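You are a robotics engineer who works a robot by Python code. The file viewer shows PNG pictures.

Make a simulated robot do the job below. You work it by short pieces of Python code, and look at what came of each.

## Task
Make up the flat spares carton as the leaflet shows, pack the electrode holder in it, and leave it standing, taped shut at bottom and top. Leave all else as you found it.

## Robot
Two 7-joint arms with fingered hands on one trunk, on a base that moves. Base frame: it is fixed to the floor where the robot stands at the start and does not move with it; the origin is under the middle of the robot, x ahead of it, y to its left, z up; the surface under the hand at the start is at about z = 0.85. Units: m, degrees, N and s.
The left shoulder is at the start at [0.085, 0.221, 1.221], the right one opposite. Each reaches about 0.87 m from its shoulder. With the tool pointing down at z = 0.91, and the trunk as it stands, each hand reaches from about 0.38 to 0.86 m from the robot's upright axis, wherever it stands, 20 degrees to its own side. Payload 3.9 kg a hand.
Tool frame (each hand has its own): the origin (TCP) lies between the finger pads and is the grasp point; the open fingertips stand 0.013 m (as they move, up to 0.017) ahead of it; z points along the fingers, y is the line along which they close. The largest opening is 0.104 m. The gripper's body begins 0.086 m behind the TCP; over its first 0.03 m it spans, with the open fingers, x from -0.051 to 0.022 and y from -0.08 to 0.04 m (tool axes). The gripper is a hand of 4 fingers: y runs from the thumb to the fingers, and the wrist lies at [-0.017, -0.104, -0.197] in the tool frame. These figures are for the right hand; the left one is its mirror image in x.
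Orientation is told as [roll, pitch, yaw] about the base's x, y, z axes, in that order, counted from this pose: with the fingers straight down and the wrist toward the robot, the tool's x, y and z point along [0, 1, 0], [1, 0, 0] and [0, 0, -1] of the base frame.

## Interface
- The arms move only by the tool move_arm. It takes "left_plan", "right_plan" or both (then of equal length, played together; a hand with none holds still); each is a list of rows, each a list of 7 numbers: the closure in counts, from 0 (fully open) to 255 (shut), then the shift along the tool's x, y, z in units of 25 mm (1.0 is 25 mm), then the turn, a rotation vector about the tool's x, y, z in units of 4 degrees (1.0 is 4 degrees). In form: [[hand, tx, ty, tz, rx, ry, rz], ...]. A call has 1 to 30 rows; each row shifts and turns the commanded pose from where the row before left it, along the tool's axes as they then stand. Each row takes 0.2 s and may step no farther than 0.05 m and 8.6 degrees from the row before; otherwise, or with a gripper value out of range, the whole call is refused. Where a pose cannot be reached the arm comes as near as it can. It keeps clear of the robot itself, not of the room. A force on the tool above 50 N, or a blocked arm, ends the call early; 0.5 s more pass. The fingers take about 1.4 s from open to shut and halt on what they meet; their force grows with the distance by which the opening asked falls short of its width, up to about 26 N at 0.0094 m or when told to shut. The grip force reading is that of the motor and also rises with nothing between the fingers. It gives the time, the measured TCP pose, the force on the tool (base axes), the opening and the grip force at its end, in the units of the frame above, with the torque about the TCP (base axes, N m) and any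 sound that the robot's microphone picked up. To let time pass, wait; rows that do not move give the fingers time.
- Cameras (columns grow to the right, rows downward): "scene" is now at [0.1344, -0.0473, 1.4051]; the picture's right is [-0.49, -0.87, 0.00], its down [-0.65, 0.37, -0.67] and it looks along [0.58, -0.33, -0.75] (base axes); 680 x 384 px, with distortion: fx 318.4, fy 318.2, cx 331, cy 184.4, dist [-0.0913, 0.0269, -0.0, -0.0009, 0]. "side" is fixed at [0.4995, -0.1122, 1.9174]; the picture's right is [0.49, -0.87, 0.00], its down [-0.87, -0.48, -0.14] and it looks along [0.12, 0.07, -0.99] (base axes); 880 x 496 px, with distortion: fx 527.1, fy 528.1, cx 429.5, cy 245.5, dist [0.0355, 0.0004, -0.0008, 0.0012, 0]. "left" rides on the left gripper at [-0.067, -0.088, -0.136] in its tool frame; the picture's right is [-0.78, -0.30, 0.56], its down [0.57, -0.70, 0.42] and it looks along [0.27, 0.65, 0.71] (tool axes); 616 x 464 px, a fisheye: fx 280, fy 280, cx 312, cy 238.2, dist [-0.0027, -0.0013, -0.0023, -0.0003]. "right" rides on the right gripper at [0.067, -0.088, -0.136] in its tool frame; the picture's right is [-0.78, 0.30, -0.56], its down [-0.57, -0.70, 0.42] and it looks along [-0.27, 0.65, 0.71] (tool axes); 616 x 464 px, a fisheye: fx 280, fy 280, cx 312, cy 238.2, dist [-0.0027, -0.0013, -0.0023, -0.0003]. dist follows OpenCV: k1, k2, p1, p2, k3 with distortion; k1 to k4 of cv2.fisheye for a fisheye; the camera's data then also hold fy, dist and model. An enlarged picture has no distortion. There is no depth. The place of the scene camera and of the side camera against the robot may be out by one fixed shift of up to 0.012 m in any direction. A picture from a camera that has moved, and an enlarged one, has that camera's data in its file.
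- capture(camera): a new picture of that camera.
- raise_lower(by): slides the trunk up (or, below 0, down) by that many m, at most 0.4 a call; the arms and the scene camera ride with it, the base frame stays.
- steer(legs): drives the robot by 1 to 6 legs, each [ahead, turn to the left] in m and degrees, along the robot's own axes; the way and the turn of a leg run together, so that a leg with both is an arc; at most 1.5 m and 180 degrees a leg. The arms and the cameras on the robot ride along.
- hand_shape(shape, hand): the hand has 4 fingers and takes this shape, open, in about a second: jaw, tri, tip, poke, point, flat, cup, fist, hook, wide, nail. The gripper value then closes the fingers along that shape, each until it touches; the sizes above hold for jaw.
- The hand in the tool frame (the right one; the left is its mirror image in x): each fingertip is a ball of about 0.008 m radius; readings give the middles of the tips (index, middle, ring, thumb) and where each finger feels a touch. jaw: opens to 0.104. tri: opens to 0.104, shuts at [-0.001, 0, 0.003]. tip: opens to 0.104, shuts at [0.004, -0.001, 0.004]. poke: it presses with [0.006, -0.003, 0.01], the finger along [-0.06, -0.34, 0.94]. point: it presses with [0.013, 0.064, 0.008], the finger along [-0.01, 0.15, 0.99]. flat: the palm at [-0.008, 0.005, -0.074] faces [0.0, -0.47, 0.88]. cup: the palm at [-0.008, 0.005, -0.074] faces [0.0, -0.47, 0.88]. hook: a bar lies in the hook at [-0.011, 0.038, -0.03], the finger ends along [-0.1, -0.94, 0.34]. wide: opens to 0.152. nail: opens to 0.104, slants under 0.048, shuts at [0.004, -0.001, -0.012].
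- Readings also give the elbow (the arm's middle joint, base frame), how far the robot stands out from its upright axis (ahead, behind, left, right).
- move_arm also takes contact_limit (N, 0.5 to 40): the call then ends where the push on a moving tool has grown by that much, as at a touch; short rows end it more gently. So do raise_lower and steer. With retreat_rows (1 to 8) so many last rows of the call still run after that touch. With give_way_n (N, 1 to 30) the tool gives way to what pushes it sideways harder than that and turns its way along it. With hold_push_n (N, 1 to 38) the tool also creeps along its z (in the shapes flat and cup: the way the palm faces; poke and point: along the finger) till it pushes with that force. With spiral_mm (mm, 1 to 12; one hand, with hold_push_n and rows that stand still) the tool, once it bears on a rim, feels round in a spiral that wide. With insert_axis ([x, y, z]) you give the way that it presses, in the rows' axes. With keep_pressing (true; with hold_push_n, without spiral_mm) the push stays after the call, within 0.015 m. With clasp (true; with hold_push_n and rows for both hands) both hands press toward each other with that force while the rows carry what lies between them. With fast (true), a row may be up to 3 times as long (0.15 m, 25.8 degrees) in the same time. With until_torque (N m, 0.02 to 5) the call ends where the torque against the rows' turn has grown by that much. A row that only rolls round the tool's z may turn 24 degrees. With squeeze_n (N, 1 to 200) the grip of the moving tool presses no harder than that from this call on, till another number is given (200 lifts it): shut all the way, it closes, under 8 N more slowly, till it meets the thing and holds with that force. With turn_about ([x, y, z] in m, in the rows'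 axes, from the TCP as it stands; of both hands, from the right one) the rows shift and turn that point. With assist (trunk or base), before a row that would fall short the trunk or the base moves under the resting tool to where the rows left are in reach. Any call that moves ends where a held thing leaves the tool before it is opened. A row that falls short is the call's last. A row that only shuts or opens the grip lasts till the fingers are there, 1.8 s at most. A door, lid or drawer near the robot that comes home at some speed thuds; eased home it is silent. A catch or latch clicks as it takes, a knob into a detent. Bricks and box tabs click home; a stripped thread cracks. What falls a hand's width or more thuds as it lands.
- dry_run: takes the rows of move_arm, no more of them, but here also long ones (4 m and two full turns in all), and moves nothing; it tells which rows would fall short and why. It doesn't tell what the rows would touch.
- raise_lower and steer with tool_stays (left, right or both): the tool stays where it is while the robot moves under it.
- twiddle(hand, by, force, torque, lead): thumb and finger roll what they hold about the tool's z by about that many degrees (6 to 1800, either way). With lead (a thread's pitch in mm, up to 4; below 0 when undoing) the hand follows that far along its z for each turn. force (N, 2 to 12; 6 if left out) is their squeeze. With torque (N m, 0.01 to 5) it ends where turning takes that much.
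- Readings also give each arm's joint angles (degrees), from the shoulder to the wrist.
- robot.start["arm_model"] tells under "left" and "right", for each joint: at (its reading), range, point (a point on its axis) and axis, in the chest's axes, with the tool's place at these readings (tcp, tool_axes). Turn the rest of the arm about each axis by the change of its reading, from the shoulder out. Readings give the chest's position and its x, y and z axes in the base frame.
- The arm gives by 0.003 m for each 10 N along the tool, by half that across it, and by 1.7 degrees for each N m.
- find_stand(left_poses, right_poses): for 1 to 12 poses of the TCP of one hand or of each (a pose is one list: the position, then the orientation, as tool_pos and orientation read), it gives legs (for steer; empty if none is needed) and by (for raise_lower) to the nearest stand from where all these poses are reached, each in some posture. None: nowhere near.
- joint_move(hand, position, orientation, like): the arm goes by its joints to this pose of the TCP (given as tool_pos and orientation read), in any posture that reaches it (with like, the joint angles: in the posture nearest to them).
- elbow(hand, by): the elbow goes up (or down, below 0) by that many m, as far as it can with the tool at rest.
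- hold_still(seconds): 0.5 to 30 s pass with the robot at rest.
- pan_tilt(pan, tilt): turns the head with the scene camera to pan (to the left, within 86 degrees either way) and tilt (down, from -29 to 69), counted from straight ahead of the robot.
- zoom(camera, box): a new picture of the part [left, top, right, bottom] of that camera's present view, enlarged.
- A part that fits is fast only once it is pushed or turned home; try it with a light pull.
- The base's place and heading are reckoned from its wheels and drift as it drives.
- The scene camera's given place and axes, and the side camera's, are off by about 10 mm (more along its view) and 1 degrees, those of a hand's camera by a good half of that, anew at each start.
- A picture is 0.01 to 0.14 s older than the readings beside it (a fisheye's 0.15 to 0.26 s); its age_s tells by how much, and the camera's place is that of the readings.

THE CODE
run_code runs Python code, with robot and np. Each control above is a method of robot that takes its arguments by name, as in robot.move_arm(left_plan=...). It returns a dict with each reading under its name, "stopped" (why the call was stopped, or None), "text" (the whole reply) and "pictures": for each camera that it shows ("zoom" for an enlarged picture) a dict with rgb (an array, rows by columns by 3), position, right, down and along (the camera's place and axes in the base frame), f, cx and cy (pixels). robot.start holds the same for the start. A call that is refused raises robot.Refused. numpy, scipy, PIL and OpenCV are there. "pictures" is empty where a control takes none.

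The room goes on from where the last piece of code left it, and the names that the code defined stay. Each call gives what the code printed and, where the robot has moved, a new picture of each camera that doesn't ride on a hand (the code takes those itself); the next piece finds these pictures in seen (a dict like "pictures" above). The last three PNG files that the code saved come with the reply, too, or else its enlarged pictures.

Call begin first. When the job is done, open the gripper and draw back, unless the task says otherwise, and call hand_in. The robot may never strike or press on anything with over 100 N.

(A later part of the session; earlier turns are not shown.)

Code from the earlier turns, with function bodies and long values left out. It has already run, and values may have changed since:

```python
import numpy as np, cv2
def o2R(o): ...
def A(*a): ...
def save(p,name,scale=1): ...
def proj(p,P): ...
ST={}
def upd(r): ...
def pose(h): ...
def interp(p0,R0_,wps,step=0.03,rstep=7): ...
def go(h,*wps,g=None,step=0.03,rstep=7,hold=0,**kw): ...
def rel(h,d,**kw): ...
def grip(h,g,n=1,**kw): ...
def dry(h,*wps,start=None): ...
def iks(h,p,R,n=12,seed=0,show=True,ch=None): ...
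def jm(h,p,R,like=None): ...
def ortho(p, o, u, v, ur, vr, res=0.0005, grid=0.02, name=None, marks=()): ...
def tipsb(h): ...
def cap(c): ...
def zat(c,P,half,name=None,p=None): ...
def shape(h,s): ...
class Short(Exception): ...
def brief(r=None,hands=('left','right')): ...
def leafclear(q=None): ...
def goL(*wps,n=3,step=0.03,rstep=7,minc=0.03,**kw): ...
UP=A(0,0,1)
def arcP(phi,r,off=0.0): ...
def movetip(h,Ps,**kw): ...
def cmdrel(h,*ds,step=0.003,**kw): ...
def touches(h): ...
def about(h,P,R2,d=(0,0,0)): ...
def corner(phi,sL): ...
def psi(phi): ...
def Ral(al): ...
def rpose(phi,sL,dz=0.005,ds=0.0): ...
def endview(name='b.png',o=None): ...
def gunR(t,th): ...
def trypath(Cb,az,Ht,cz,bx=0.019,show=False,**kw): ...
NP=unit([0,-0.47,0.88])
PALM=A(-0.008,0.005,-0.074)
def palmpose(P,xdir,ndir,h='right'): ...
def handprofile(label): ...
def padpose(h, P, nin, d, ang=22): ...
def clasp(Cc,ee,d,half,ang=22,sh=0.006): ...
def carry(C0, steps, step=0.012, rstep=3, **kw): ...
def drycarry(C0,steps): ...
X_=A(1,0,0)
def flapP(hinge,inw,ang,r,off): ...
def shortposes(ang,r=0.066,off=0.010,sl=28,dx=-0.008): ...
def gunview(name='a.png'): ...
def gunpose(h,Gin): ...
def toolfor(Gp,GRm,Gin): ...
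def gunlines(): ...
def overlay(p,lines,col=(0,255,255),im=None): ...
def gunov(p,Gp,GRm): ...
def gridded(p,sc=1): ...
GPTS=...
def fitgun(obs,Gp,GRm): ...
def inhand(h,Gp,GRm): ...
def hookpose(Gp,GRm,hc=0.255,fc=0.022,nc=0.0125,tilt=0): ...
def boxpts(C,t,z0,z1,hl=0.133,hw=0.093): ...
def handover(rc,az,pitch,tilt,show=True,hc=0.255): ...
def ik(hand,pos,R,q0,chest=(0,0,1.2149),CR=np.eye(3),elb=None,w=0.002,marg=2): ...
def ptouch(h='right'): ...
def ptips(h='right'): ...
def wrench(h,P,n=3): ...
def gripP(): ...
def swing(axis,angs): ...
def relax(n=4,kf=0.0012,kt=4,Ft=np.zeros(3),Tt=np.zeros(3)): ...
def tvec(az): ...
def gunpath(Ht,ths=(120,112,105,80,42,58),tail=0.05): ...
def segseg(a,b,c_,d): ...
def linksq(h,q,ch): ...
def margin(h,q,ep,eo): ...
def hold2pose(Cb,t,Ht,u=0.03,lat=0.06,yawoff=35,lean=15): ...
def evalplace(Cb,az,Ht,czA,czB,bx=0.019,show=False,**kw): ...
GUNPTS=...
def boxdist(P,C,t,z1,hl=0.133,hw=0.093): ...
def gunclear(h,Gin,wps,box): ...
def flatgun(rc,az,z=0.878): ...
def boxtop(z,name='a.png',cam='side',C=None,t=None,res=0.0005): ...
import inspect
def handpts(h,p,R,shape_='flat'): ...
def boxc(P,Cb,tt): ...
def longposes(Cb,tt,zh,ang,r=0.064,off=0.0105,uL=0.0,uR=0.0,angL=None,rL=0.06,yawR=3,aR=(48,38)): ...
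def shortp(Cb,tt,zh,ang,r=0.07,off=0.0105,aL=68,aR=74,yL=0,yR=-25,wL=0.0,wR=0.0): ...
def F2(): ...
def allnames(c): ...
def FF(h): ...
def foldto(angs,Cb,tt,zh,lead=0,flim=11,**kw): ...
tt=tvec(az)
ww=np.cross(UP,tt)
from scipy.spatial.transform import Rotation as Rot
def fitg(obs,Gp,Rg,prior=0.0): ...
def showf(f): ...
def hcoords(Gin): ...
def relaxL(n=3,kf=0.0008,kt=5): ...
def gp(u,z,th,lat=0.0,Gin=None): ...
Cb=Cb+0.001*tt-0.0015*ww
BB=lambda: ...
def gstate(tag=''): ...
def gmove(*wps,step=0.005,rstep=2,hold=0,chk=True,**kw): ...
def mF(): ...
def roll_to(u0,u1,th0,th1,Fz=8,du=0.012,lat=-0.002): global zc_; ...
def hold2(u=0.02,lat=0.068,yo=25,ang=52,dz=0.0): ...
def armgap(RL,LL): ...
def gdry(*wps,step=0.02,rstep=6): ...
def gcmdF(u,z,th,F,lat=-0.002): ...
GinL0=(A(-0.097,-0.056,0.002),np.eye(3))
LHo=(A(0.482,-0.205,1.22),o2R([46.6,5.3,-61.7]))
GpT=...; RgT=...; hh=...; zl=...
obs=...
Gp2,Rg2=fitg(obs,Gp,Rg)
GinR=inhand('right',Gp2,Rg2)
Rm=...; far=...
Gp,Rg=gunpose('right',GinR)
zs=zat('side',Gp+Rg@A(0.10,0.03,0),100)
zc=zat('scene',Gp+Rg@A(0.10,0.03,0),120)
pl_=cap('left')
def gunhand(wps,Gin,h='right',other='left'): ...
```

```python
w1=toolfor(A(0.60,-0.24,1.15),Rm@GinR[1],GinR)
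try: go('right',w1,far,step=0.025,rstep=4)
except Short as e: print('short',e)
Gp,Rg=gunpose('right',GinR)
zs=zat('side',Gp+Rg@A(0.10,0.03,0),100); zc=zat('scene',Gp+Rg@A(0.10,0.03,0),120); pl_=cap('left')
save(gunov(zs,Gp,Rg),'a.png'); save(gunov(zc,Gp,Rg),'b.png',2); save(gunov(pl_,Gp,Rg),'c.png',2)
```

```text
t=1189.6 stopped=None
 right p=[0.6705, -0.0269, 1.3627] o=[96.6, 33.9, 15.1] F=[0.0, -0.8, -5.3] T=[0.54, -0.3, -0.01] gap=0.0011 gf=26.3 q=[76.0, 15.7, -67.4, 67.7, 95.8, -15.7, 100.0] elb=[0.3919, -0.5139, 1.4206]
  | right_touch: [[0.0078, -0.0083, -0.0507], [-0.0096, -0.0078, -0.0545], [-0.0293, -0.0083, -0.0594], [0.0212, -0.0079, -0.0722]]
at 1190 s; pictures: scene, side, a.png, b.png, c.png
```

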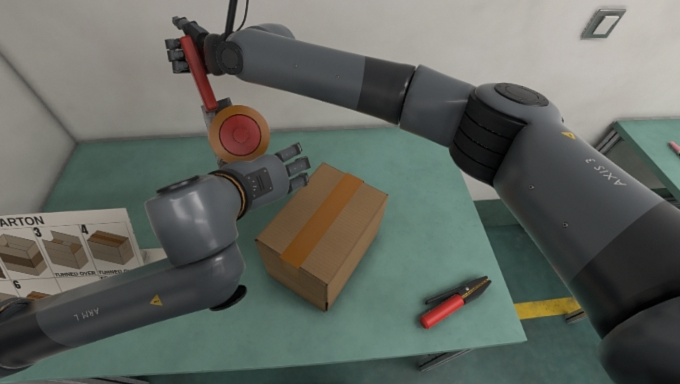

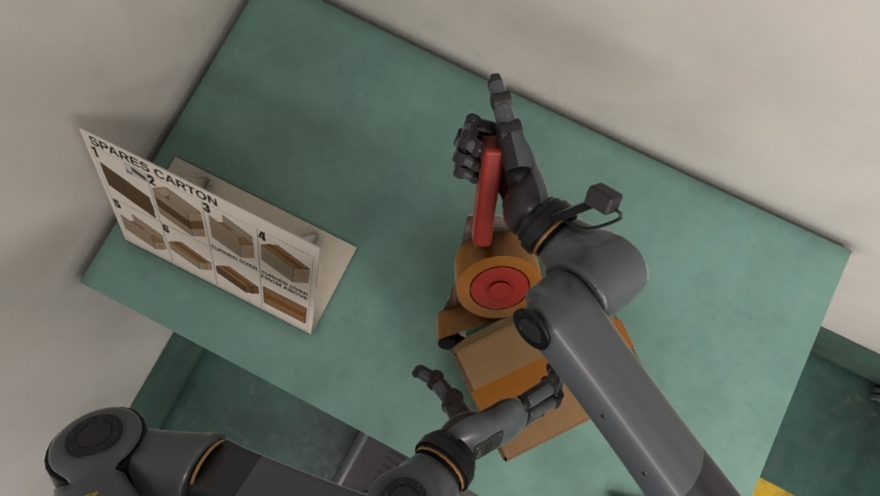

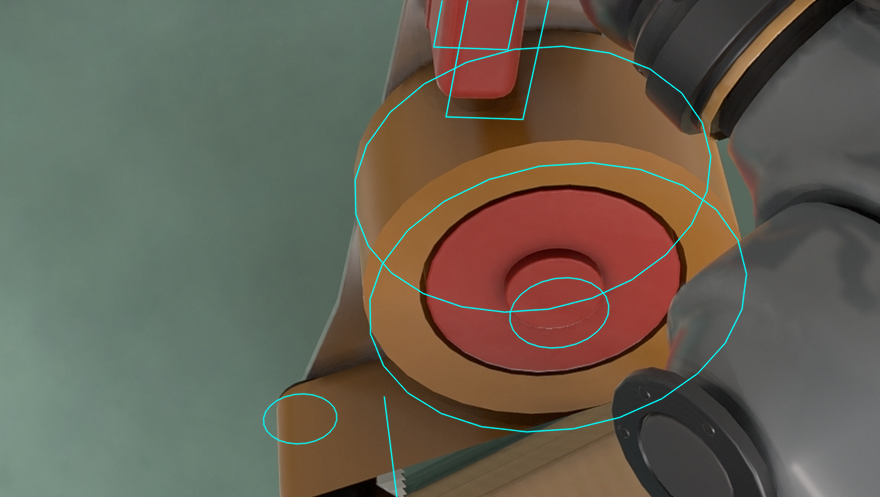

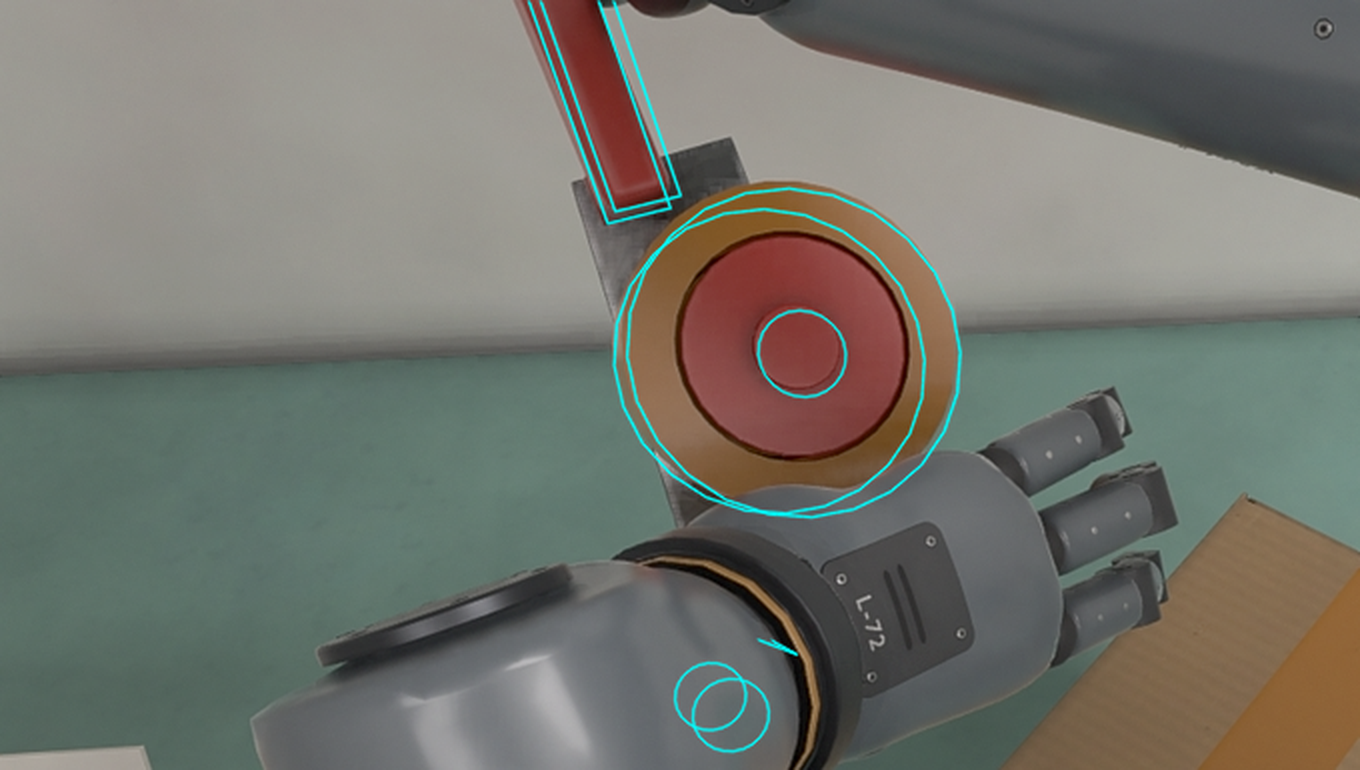

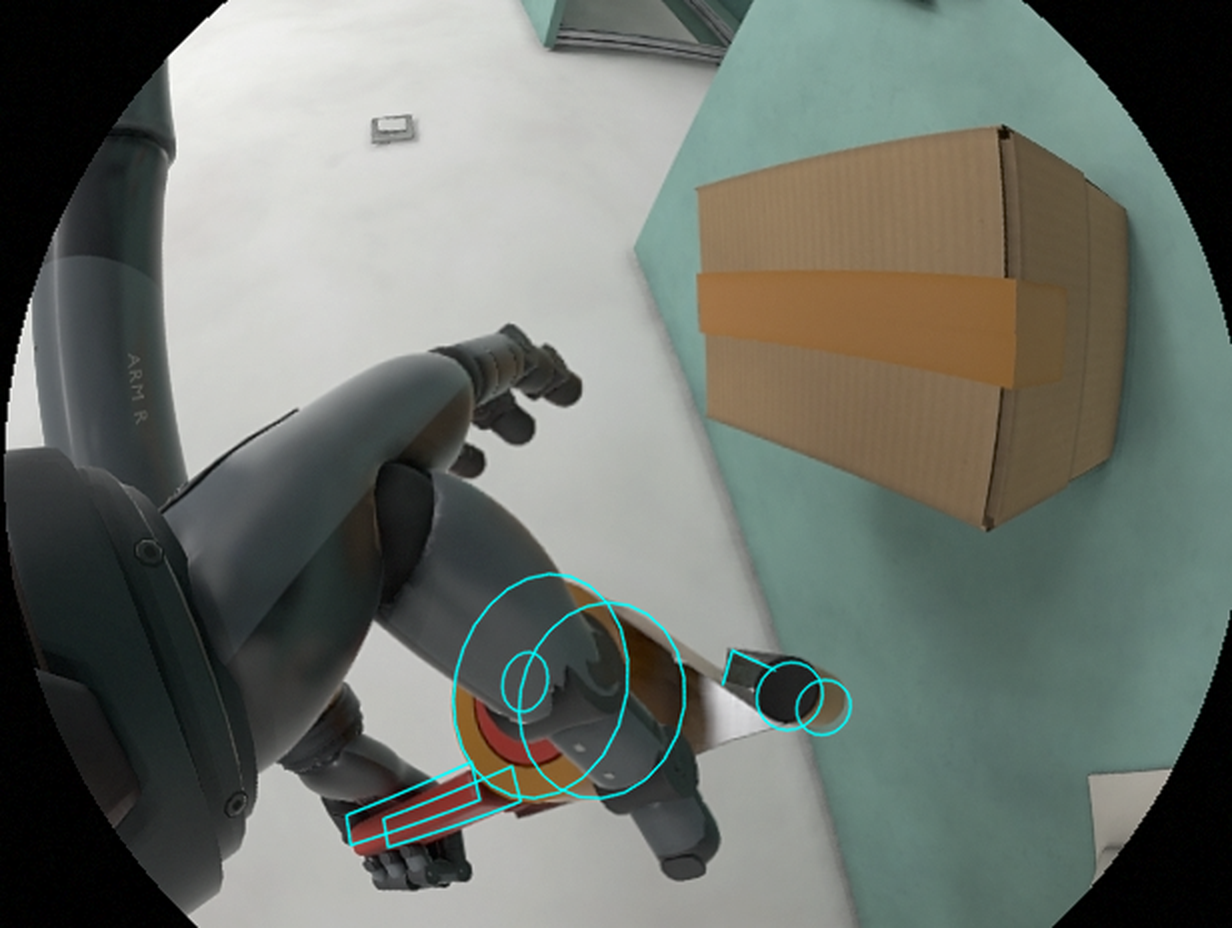

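```python
obs=[(zs,'hub',(555,293)),(zs,'hf',(476,98)),(zc,'hub',(398.5,174)),(zc,'hf',(320,99.5)),(zc,'pc',(365.5,69.5)),(pl_,'rt',(392.5,342.5)),(pl_,'bt',(364,325)),(pl_,'he',(176,420))]
Gp2,Rg2=fitg(obs,Gp,Rg,prior=0.05)
GinR=inhand('right',Gp2,Rg2)
pl,Rl=pose('left'); GpT=pl+Rl@GinL0[0]; zl=Rl[:,2]; hh=Rl[:,0]
RT=toolfor(GpT,Rl,GinR)
wps=[(RT[0]+0.055*zl+0.03*hh,RT[1]),(RT[0]+0.03*zl+0.012*hh,RT[1]),RT]
print(gunhand(wps,GinR))
try:
    go('right',*wps[:2],step=0.012,rstep=3,quiet=True)
    go('right',wps[2],step=0.006,rstep=3,contact_limit=3)
except Short as e: print('short',e)
Gp,Rg=gunpose('right',GinR)
pl_=cap('left'); save(gunov(pl_,*gunpose('left',GinL0)),'c.png',2)
```

```text
res mm [[1.0, 0.5], [0.3, 0.4], [-0.4, -1.3], [-0.6, 0.1], [-0.4, -0.1], [0.8, 1.2], [0.6, -1.3], [0.3, -0.3]] d [ 8.4 -1.5 -4.9] rot [-3.  -2.1 -0.6]
[0.064 0.059 0.055 0.052 0.045 0.038 0.032 0.027 0.025 0.023]
t=1193.9 stopped=None
 right p=[0.5768, -0.0705, 1.3586] o=[100.2, 36.0, 17.8] F=[0.1, -0.5, -3.3] T=[0.51, -0.33, -0.02] gap=0.0011 gf=26.3 q=[56.8, 26.9, -62.9, 98.2, 51.8, -19.5, 136.2] elb=[0.3562, -0.5937, 1.3523]
  | right_touch: [[0.0083, -0.0078, -0.0512], [-0.01, -0.0082, -0.0562], [-0.03, -0.0085, -0.0601], [0.0208, -0.0081, -0.0725]]
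at 1194 s; pictures: scene, side, c.png
```

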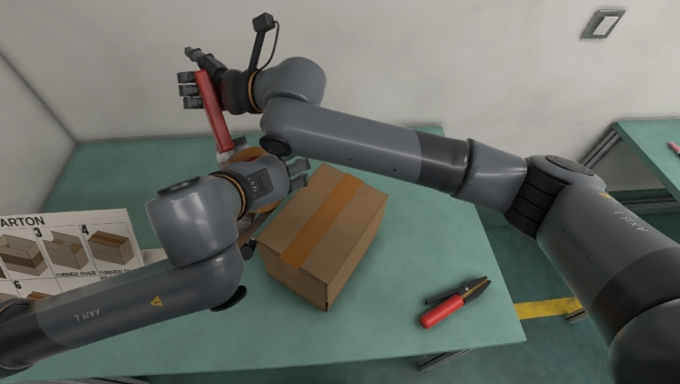

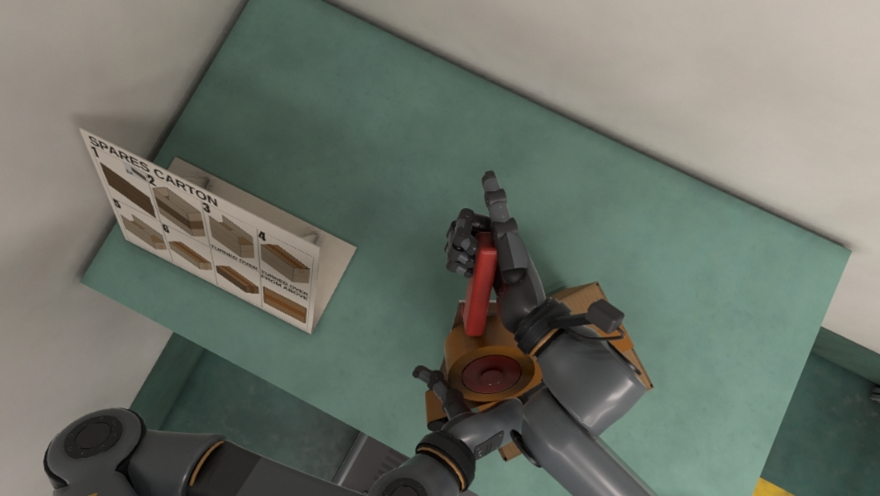

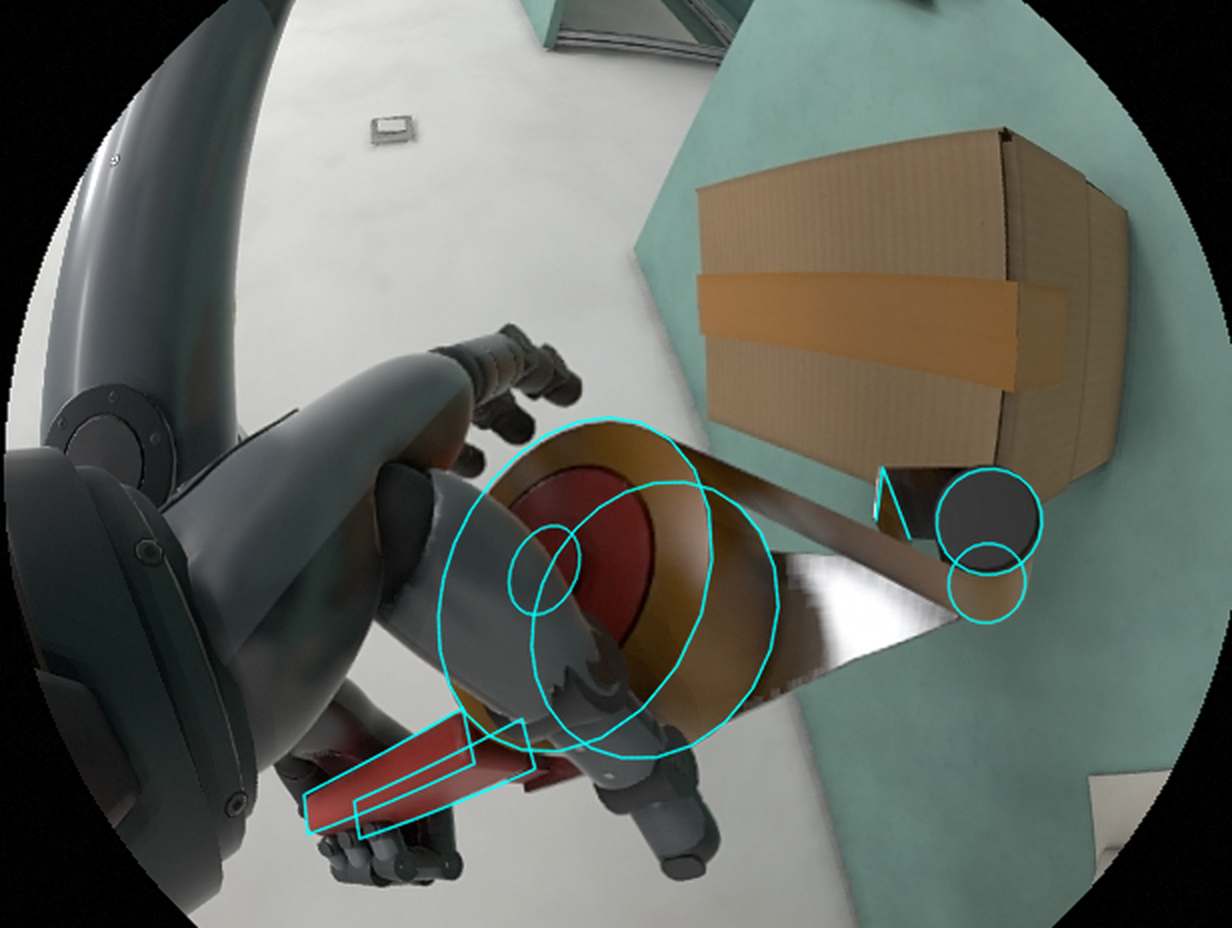

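```python
grip('left',255,3,squeeze_n=200,quiet=True)
upd(robot.hold_still(seconds=1.5)); brief(hands=('left',))
ok=ST['left_gripper_force']>20 and 0.085<ST['left_finger_gap']<0.112
print(ok)
if ok:
    grip('right',200,1,quiet=True); grip('right',0,3,quiet=True)
    upd(robot.hold_still(seconds=1.0)); brief()
pl_=cap('left'); save(gunov(pl_,*gunpose('left',GinL0)),'c.png',2)
```

```text
t=1196.5 stopped=None
 left p=[0.4825, -0.2069, 1.22] o=[46.6, 5.4, -61.8] F=[-1.0, -2.3, 0.0] T=[0.04, 0.14, -0.09] gap=0.0941 gf=26.5 q=[17.0, 50.9, -54.5, 142.0, -3.7, -74.7, -2.2] elb=[0.1817, 0.119, 1.2891]
  | left_mean force: [-0.41, -0.73, -0.12]
  | left_touch: [[-0.011, 0.0513, -0.0175], [0.011, 0.054, 0.003], [0.0321, 0.0496, -0.0019], [-0.0018, -0.0498, -0.0199]]
  | right_mean force: [0.47, 0.62, -3.95]
  | right_touch: [[0.0085, -0.0082, -0.0515], [-0.0106, -0.0078, -0.0553], [-0.0295, -0.0087, -0.059], [0.0197, -0.0084, -0.0721]]
t=1198.0 stopped=None
 left p=[0.4825, -0.2068, 1.2202] o=[46.7, 5.3, -61.7] F=[-2.2, -2.5, -1.1] T=[0.0, -0.06, -0.04] gap=0.0959 gf=25.9 q=[17.0, 50.9, -54.6, 142.1, -3.9, -74.7, -2.1] elb=[0.1817, 0.119, 1.2891]
  | left_mean force: [-1.59, -2.22, -0.19]
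  | left_touch: [[-0.0109, 0.0529, -0.0179], [0.0114, 0.0537, 0.004], [0.0322, 0.0486, -0.0003], [-0.0013, -0.0501, -0.0192]]
  | right_mean force: [1.47, 2.02, -3.34]
  | right_touch: [[0.0084, -0.0077, -0.0514], [-0.0101, -0.0081, -0.0549], [-0.0291, -0.0083, -0.0591], [0.0202, -0.0076, -0.0724]]
True
t=1199.1 stopped=None
 right p=[0.5758, -0.073, 1.3594] o=[100.8, 35.2, 18.3] F=[3.2, 0.6, -0.9] T=[0.28, -0.42, 0.57] gap=0.0094 gf=0.1 q=[56.8, 26.9, -63.2, 98.0, 51.9, -18.2, 135.4] elb=[0.353, -0.5957, 1.3496]
  | left_mean force: [-2.61, -0.67, 0.06]
  | left_touch: [[-0.011, 0.0519, -0.0178], [0.0116, 0.055, 0.0041], [0.0321, 0.0495, 0.0003], [-0.0017, -0.0487, -0.0196]]
  | right_mean force: [2.66, 0.54, -2.06]
  | right_touch: [[0.0099, 0.0085, -0.0463], -, -, [0.0202, -0.0083, -0.0711]]
t=1200.6 stopped=None
 right p=[0.5774, -0.072, 1.3592] o=[100.5, 35.7, 17.8] F=[3.1, -1.4, -0.2] T=[-0.04, -0.1, 0.15] gap=0.04 gf=0.2 q=[56.4, 26.6, -62.7, 98.2, 51.0, -19.2, 136.2] elb=[0.3571, -0.596, 1.3474]
  | left_mean force: [-2.5, 0.7, 0.08]
  | left_touch: [[-0.0109, 0.0533, -0.0162], [0.0113, 0.0544, 0.0033], [0.0322, 0.0504, -0.0004], [-0.0014, -0.0484, -0.02]]
  | right_mean force: [2.54, -0.63, -0.87]
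  | right_touch: [-, -, -, [0.0205, -0.0086, -0.0669]]
t=1201.6 stopped=None
 left p=[0.4825, -0.2055, 1.2215] o=[47.0, 4.7, -61.2] F=[-2.9, 0.9, 0.0] T=[-0.18, -0.21, 0.26] gap=0.0969 gf=25.6 q=[16.6, 50.8, -54.6, 141.9, -4.9, -74.5, -1.5] elb=[0.1811, 0.1145, 1.29]
 right p=[0.5774, -0.0721, 1.3591] o=[100.5, 35.7, 17.8] F=[2.0, -1.9, -0.5] T=[0.05, -0.06, 0.15] gap=0.04 gf=0.1 q=[56.3, 26.6, -62.7, 98.2, 50.9, -19.3, 136.2] elb=[0.3522, -0.5924, 1.347]
  | left_mean force: [-2.05, 1.27, -0.05]
  | left_touch: [[-0.0107, 0.0515, -0.0163], [0.0107, 0.0548, 0.0042], [0.0319, 0.0496, -0.0003], [-0.0019, -0.0492, -0.02]]
  | right_mean force: [2.23, -1.19, -0.25]
  | right_touch: [-, -, -, [0.0193, -0.0061, -0.0659]]
at 1202 s; pictures: scene, side, c.png
```

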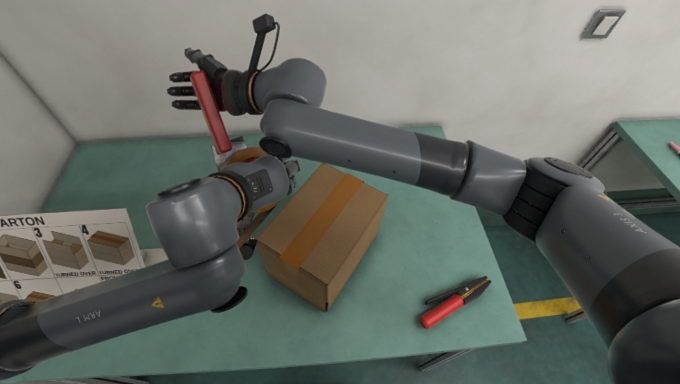

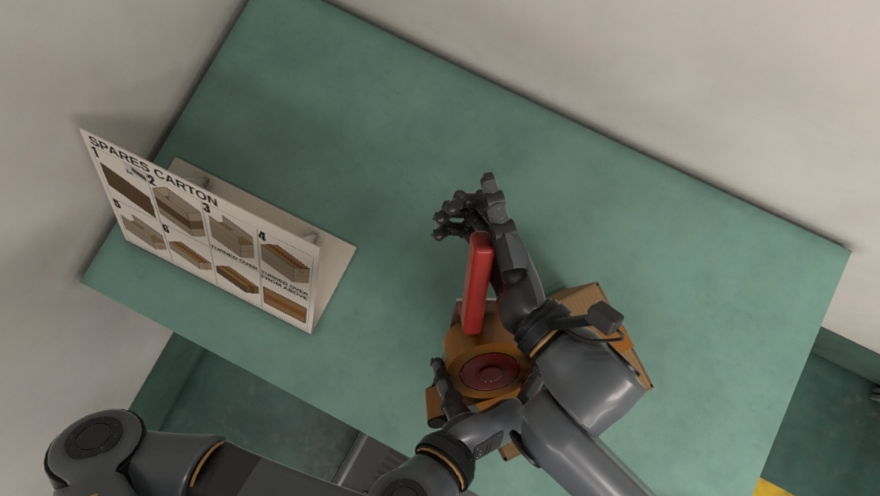

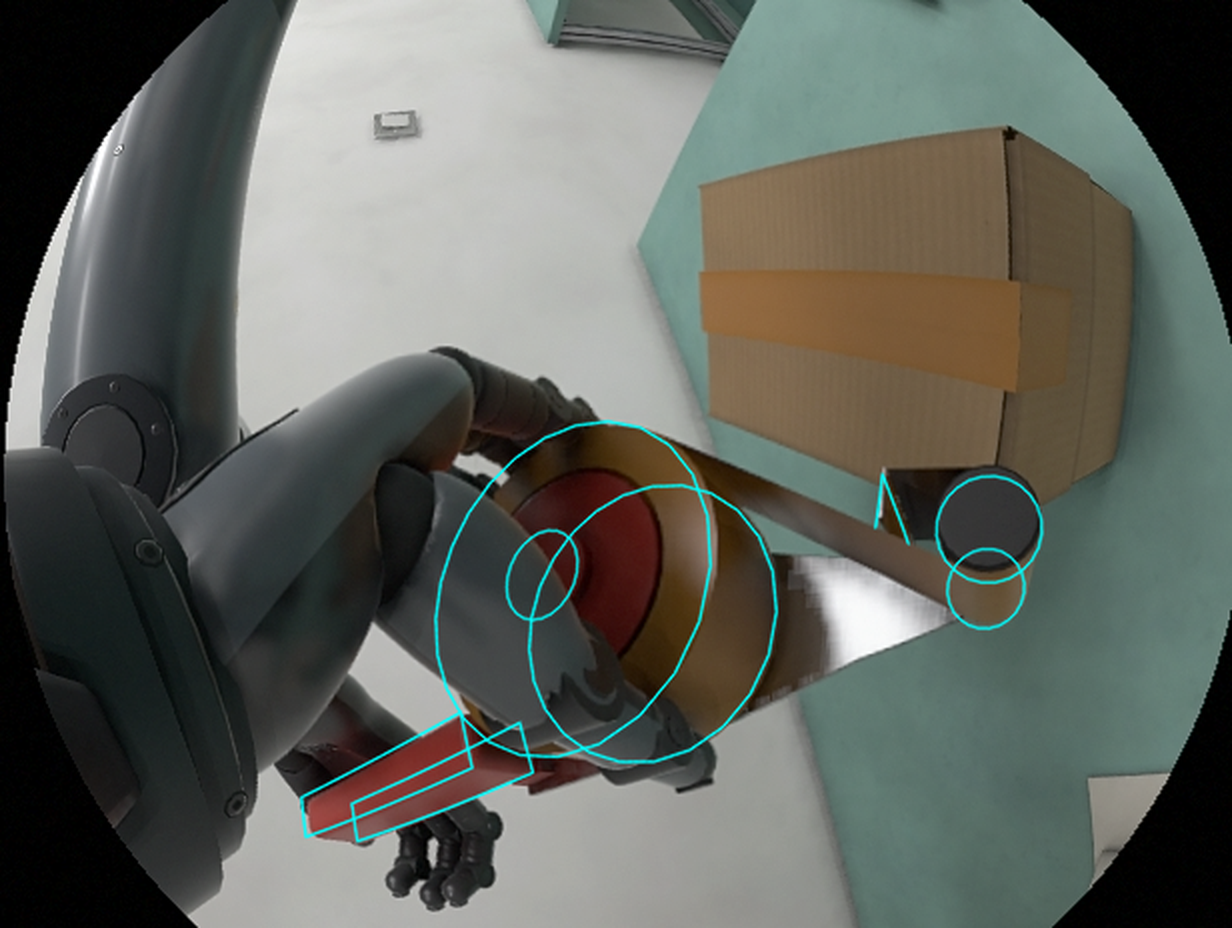

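```python
pr,Rq=pose('right'); nS=Rq@NP
try:
    go('right',(pr-0.03*nS,Rq),step=0.008,quiet=True)
    go('right',(pr-0.10*nS,Rq),(pr-0.19*nS,Rq),(A(0.52,-0.50,1.27),o2R([30,15,30])),step=0.03,quiet=True)
except Short as e: print('short',e)
brief()
GinL=GinL0
pl_=cap('left'); save(gunov(pl_,*gunpose('left',GinL)),'c.png',2)
PK=toolfor(*flatgun((0.375,-0.085),26),GinL); print(PK)
pl,Rl=pose('left')
wps=[(A(0.44,-0.09,1.17),PK[1]),(PK[0]+0.2*UP+0.008*X_,PK[1]),(PK[0]+0.03*UP,PK[1])]
print(gunclear('left',GinL,wps,(Cb,tt,1.045))); print(dry('left',*wps)['text'][:200])
```

```text
t=1208.1 stopped=None
 left p=[0.4815, -0.206, 1.2211] o=[46.6, 5.3, -61.6] F=[0.1, -0.2, -0.8] T=[-0.04, 0.09, -0.02] gap=0.0969 gf=26.0 q=[17.4, 51.4, -54.7, 142.0, -3.6, -74.5, -1.5] elb=[0.185, 0.1154, 1.2914]
 right p=[0.5191, -0.503, 1.2711] o=[30.0, 15.4, 30.4] F=[-0.9, 0.7, -0.5] T=[0.0, -0.03, 0.01] gap=0.04 gf=0.0 q=[110.7, 83.0, -134.7, 100.9, -25.7, 42.2, 156.5] elb=[0.2453, -0.7602, 1.602]
  | left_touch: [[-0.01, 0.0531, -0.0155], [0.0107, 0.0551, 0.004], [0.0321, 0.0503, 0.0013], [-0.0005, -0.0488, -0.0205]]
(array([ 0.3663, -0.0855,  0.88  ]), array([[ 0.8988,  0.4384,  0.    ],
       [ 0.4384, -0.8988,  0.    ],
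       [ 0.    ,  0.    , -1.    ]]))
gun clearance: box 0.067 leaflet 0.055 lowest 0.882
(np.float64(0.06658860098429868), np.float64(0.054985240935397625), np.float64(0.882))
9 rows: every row is in reach
left fingertips at the last pose, as now bent (base frame): [[0.382, -0.147, 0.909], [0.403, -0.134, 0.906], [0.421, -0.119, 0.909], [0.34, -0.032, 0.909]]
every row is in reach
left fingertips at the last pose, as now bent (base frame): [[0.382, -0.147, 0.909], [0.403, -0.134, 0.906], [0.421, -0.119, 0.909], [0.34, -0.032, 0.909]]
at 1208 s; pictures: scene, side, c.png
```

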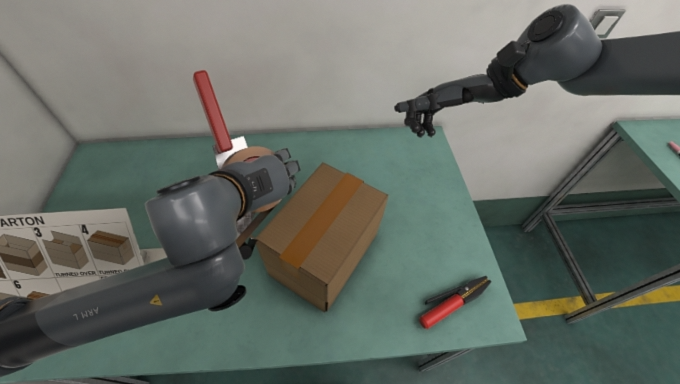

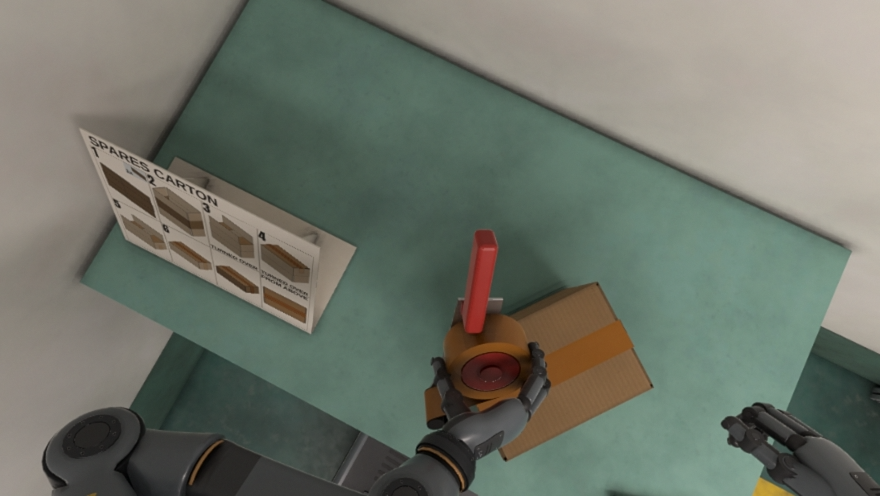

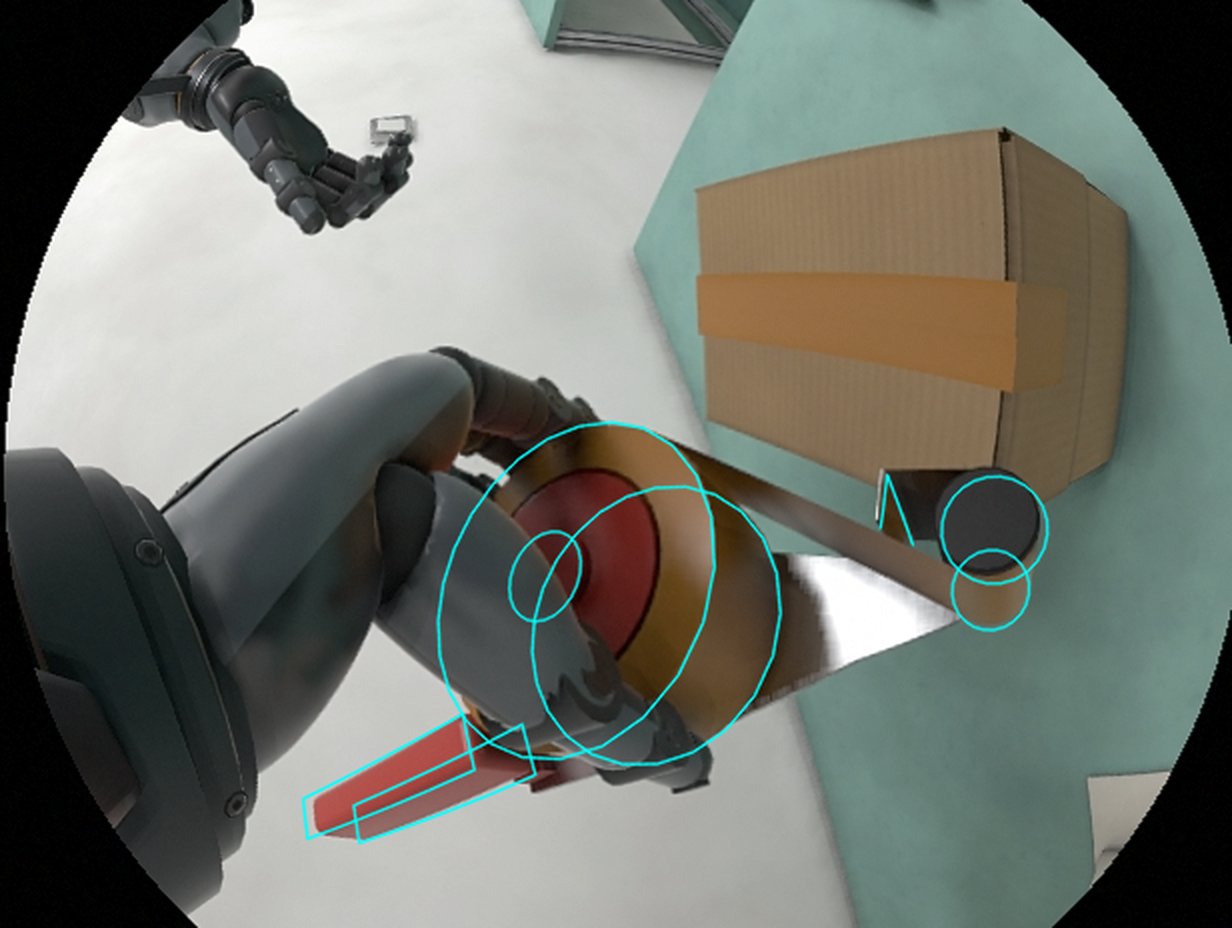

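```python
PK=toolfor(*flatgun((0.386,-0.094),26),GinL)
wps=[(A(0.44,-0.095,1.17),PK[1]),(PK[0]+0.2*UP+0.008*X_,PK[1]),(PK[0]+0.025*UP,PK[1])]
try:
    goL(*wps,step=0.025,rstep=5)
    upd(robot.hold_still(seconds=0.6)); print(ST['left_mean force'])
    go('left',(PK[0]-0.006*UP,PK[1]),step=0.004,contact_limit=5); 
except Short as e: print('short',e)
print(leafclear())
pl_=cap('left'); save(gunov(pl_,*gunpose('left',GinL)),'c.png',1)
```

```text
t=1218.2 stopped=None
 left p=[0.3767, -0.0951, 0.9023] o=[-0.1, 0.1, -64.0] F=[0.8, -1.1, -0.4] T=[-0.04, 0.06, -0.04] gap=0.0969 gf=26.2 q=[-19.2, 21.5, -12.4, 104.9, 49.9, -61.8, -63.7] elb=[0.0096, 0.0113, 1.2084]
  | left_touch: [[-0.011, 0.0517, -0.0162], [0.0112, 0.0548, 0.0036], [0.0313, 0.0496, 0.0012], [-0.0011, -0.0493, -0.019]]
clear [np.float64(0.411), np.float64(0.083), np.float64(0.083), np.float64(0.146)]
[-0.04, -0.1, 0.36]
t=1220.8 stopped=stopped in row 7 (left hand): the force on the tool changed by as much as was asked; the commanded pose now lies on the row's line, as far along as the tool got
 left p=[0.3764, -0.0945, 0.8876] o=[0.1, 0.0, -64.0] F=[-1.1, -0.7, 0.2] T=[-0.07, -0.01, -0.02] gap=0.0969 gf=25.6 q=[-18.2, 21.2, -13.1, 101.5, 50.5, -59.7, -65.6] elb=[0.0176, 0.008, 1.209]
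  | left_touch: [[-0.0108, 0.0523, -0.0168], [0.011, 0.0546, 0.004], [0.032, 0.0491, 0.0011], [-0.0011, -0.049, -0.0204]]
[np.float64(0.407), np.float64(0.077), np.float64(0.078), np.float64(0.141)]
at 1221 s; pictures: scene, side, c.png
```

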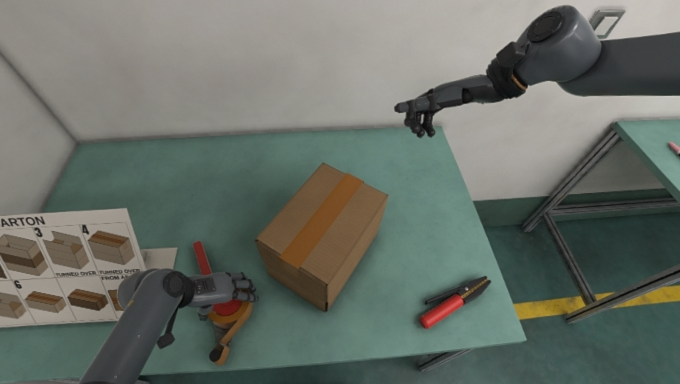

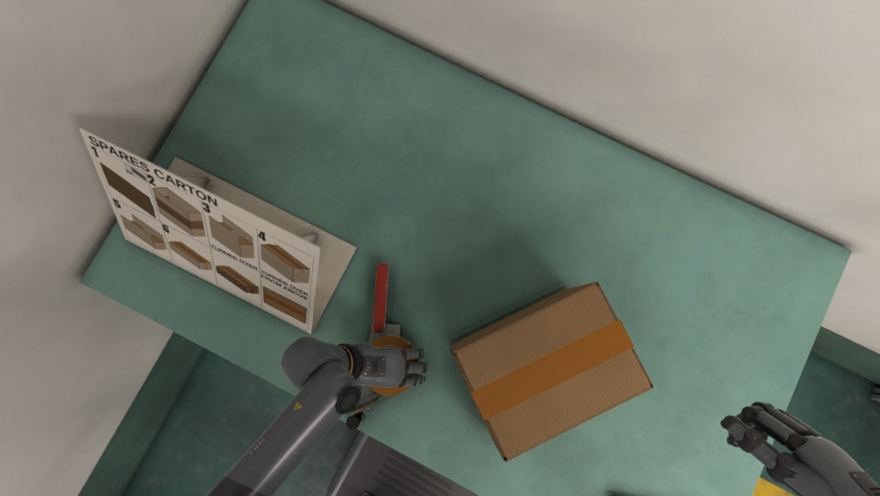

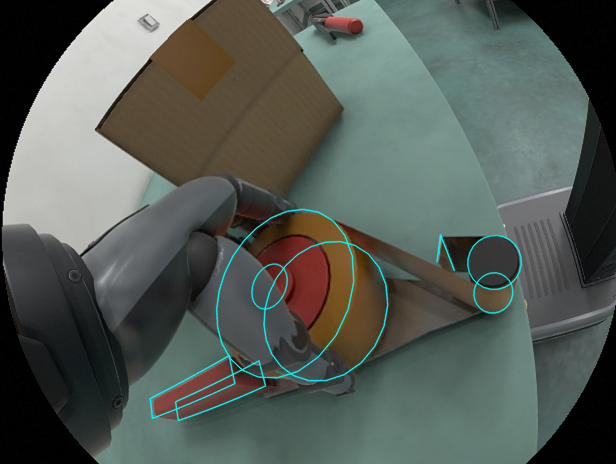

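```python
def setdown(h,Fstop,n=8,dz=0.0015):
    for k in range(n):
        rel(h,-dz*UP,quiet=True); upd(robot.hold_still(seconds=0.5)); F=ST[h+'_mean force']; print(pose(h)[0][2].round(4),F,ST[h+'_torque'])
        if F[2]>Fstop: return
setdown('left',4.5)
grip('left',130,1,squeeze_n=8,quiet=True); grip('left',30,2,squeeze_n=200,quiet=True)
upd(robot.hold_still(seconds=1.0)); print(ST['left_finger_gap'])
pl,Rl=pose('left')
try: goL((pl+0.07*UP,Rl),(pl+0.27*UP+A(0.04,0,0),Rl),(A(0.56,-0.04,1.25),o2R([-20,0,-20])))
except Short as e: print('short',e)
```

```text
0.8874 [-2.86, 0.34, 4.76] [-0.08, -0.06, -0.01]
t=1223.3 stopped=None
 left p=[0.3769, -0.0974, 0.8856] o=[0.0, -0.1, -64.1] F=[0.9, -2.4, -0.1] T=[-0.09, -0.04, -0.07] gap=0.1079 gf=10.0 q=[-18.0, 21.2, -13.1, 101.4, 50.7, -59.7, -65.7] elb=[0.0175, 0.0105, 1.2084]
  | left_mean force: [-0.58, -1.22, 0.59]
  | left_touch: [[-0.0102, 0.0491, -0.0155], [0.0116, 0.0512, 0.0041], -, [-0.001, -0.053, -0.0196]]
  | right_mean force: [0.27, 0.08, -0.08]
t=1225.4 stopped=None
 left p=[0.3768, -0.0951, 0.8856] o=[-0.1, 0.3, -64.0] F=[0.7, -0.4, 0.1] T=[0.0, 0.01, -0.02] gap=0.1343 gf=0.0 q=[-18.0, 21.2, -13.2, 101.2, 50.4, -59.6, -65.5] elb=[0.0175, 0.0105, 1.2084]
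  | left_mean force: [-0.15, -0.17, 0.04]
  | right_mean force: [0.12, 0.09, 0.0]
0.1343
t=1232.6 stopped=None
 left p=[0.5602, -0.0388, 1.2509] o=[-20.1, -0.2, -20.0] F=[0.1, 0.8, 0.5] T=[0.02, -0.01, 0.01] gap=0.1343 gf=0.0 q=[15.5, 27.2, 10.8, 115.1, 55.2, -95.8, 4.9] elb=[0.1941, 0.041, 1.2406]
clear [np.float64(0.263), np.float64(0.208), np.float64(0.178), np.float64(0.26)]
at 1233 s; pictures: scene, side
```

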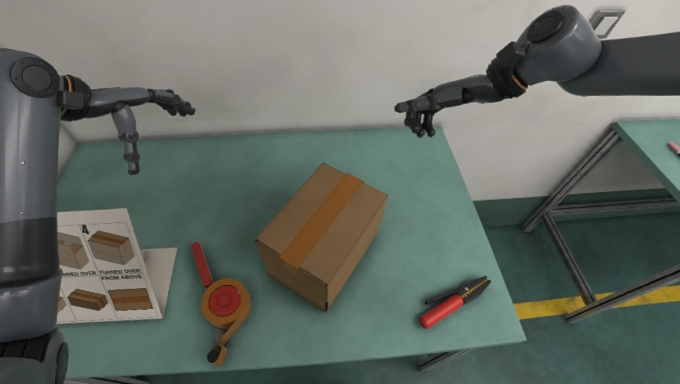

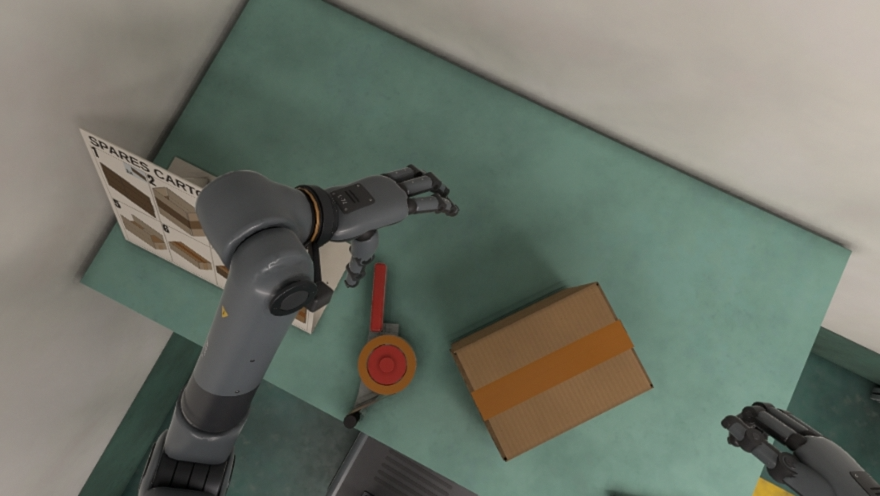

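```python
shape('right','flat')
tp=(A(0.55,-0.58,1.25),o2R([0,-5,35]))
o=iks('right',*tp,n=6)
try:
    jm('right',*tp,like=[30,40,-20,105,60,-80,0]); brief(hands=('right',))
except Exception as e: print('refused',e)
```

```text
marg 19 [  6.  64.  -5. 125.  68. -64.   2.] elb [ 0.14 -0.79  1.35]
  marg 18 [  7.  75. -10. 126.  72. -55.   6.] elb [ 0.14 -0.81  1.4 ]
  marg 18 [  8.  75. -10. 126.  73. -55.   6.] elb [ 0.14 -0.81  1.4 ]
  marg 18 [  8.  77. -11. 126.  73. -53.   6.] elb [ 0.14 -0.81  1.41]
  marg 18 [  8.  77. -11. 126.  73. -53.   6.] elb [ 0.14 -0.81  1.41]
t=1238.2 stopped=None
 right p=[0.5507, -0.5791, 1.2496] o=[-0.2, -5.0, 34.8] F=[-0.1, 0.1, 0.2] T=[0.0, 0.0, -0.01] gap=0.0003 gf=0.0 q=[6.7, 52.6, -0.7, 125.3, 62.3, -73.5, -1.4] elb=[0.1502, -0.7606, 1.3045]
t=1238.2 stopped=None
 right p=[0.5507, -0.5791, 1.2496] o=[-0.2, -5.0, 34.8] F=[-0.1, 0.1, 0.2] T=[0.0, 0.0, -0.01] gap=0.0003 gf=0.0 q=[6.7, 52.6, -0.7, 125.3, 62.3, -73.5, -1.4] elb=[0.1502, -0.7606, 1.3045]
at 1238 s; pictures: scene, side
```

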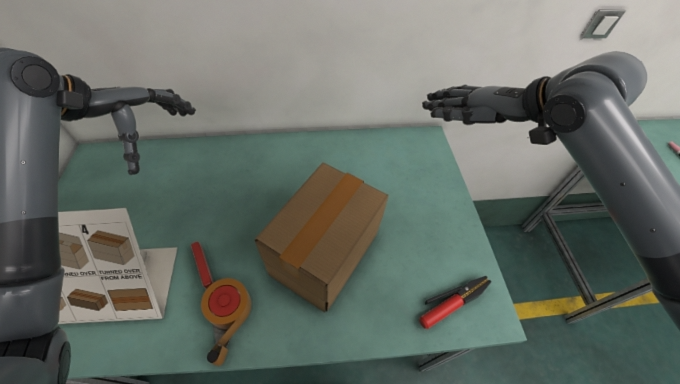

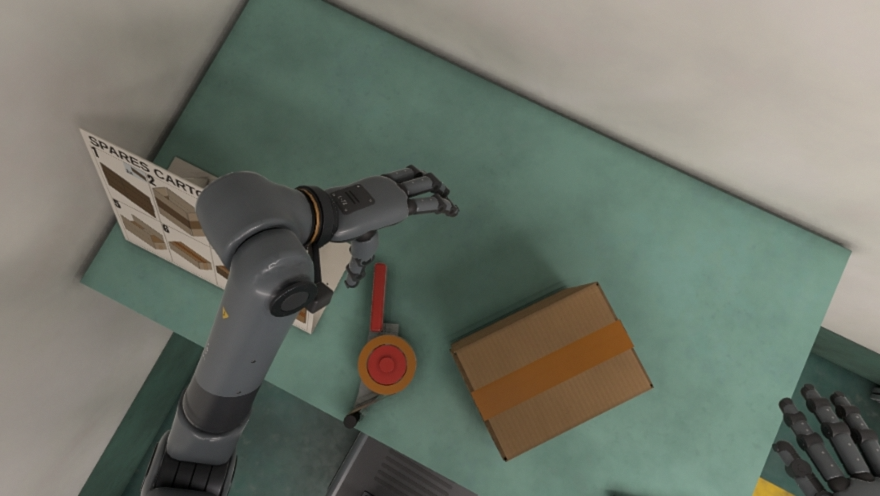

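```python
try: go('right',(A(0.68,-0.62,1.08),o2R([0,-10,55])))
except Short as e: print('short',e)
upd(robot.hold_still(seconds=0.5))
pr_=cap('right'); save(pr_,'a.png')
z_=zat('right',Cb*A(1,1,0)-0.133*tt+1.0*UP,90); save(z_,'b.png')
ortho(z_,Cb*A(1,1,0)-0.133*tt+1.043*UP,-ww,UP,(-0.11,0.11),(-0.2,0.02),res=0.0005,name='c.png')
```

```text
t=1240.4 stopped=None
 right p=[0.6794, -0.6201, 1.08] o=[0.1, -9.9, 55.2] F=[0.3, -0.4, 0.9] T=[-0.04, -0.01, -0.01] gap=0.0003 gf=0.1 q=[32.5, 38.7, -13.6, 63.3, 82.2, -65.4, -60.6] elb=[0.2686, -0.692, 1.3035]
at 1241 s; pictures: scene, side, a.png, b.png, c.png
```

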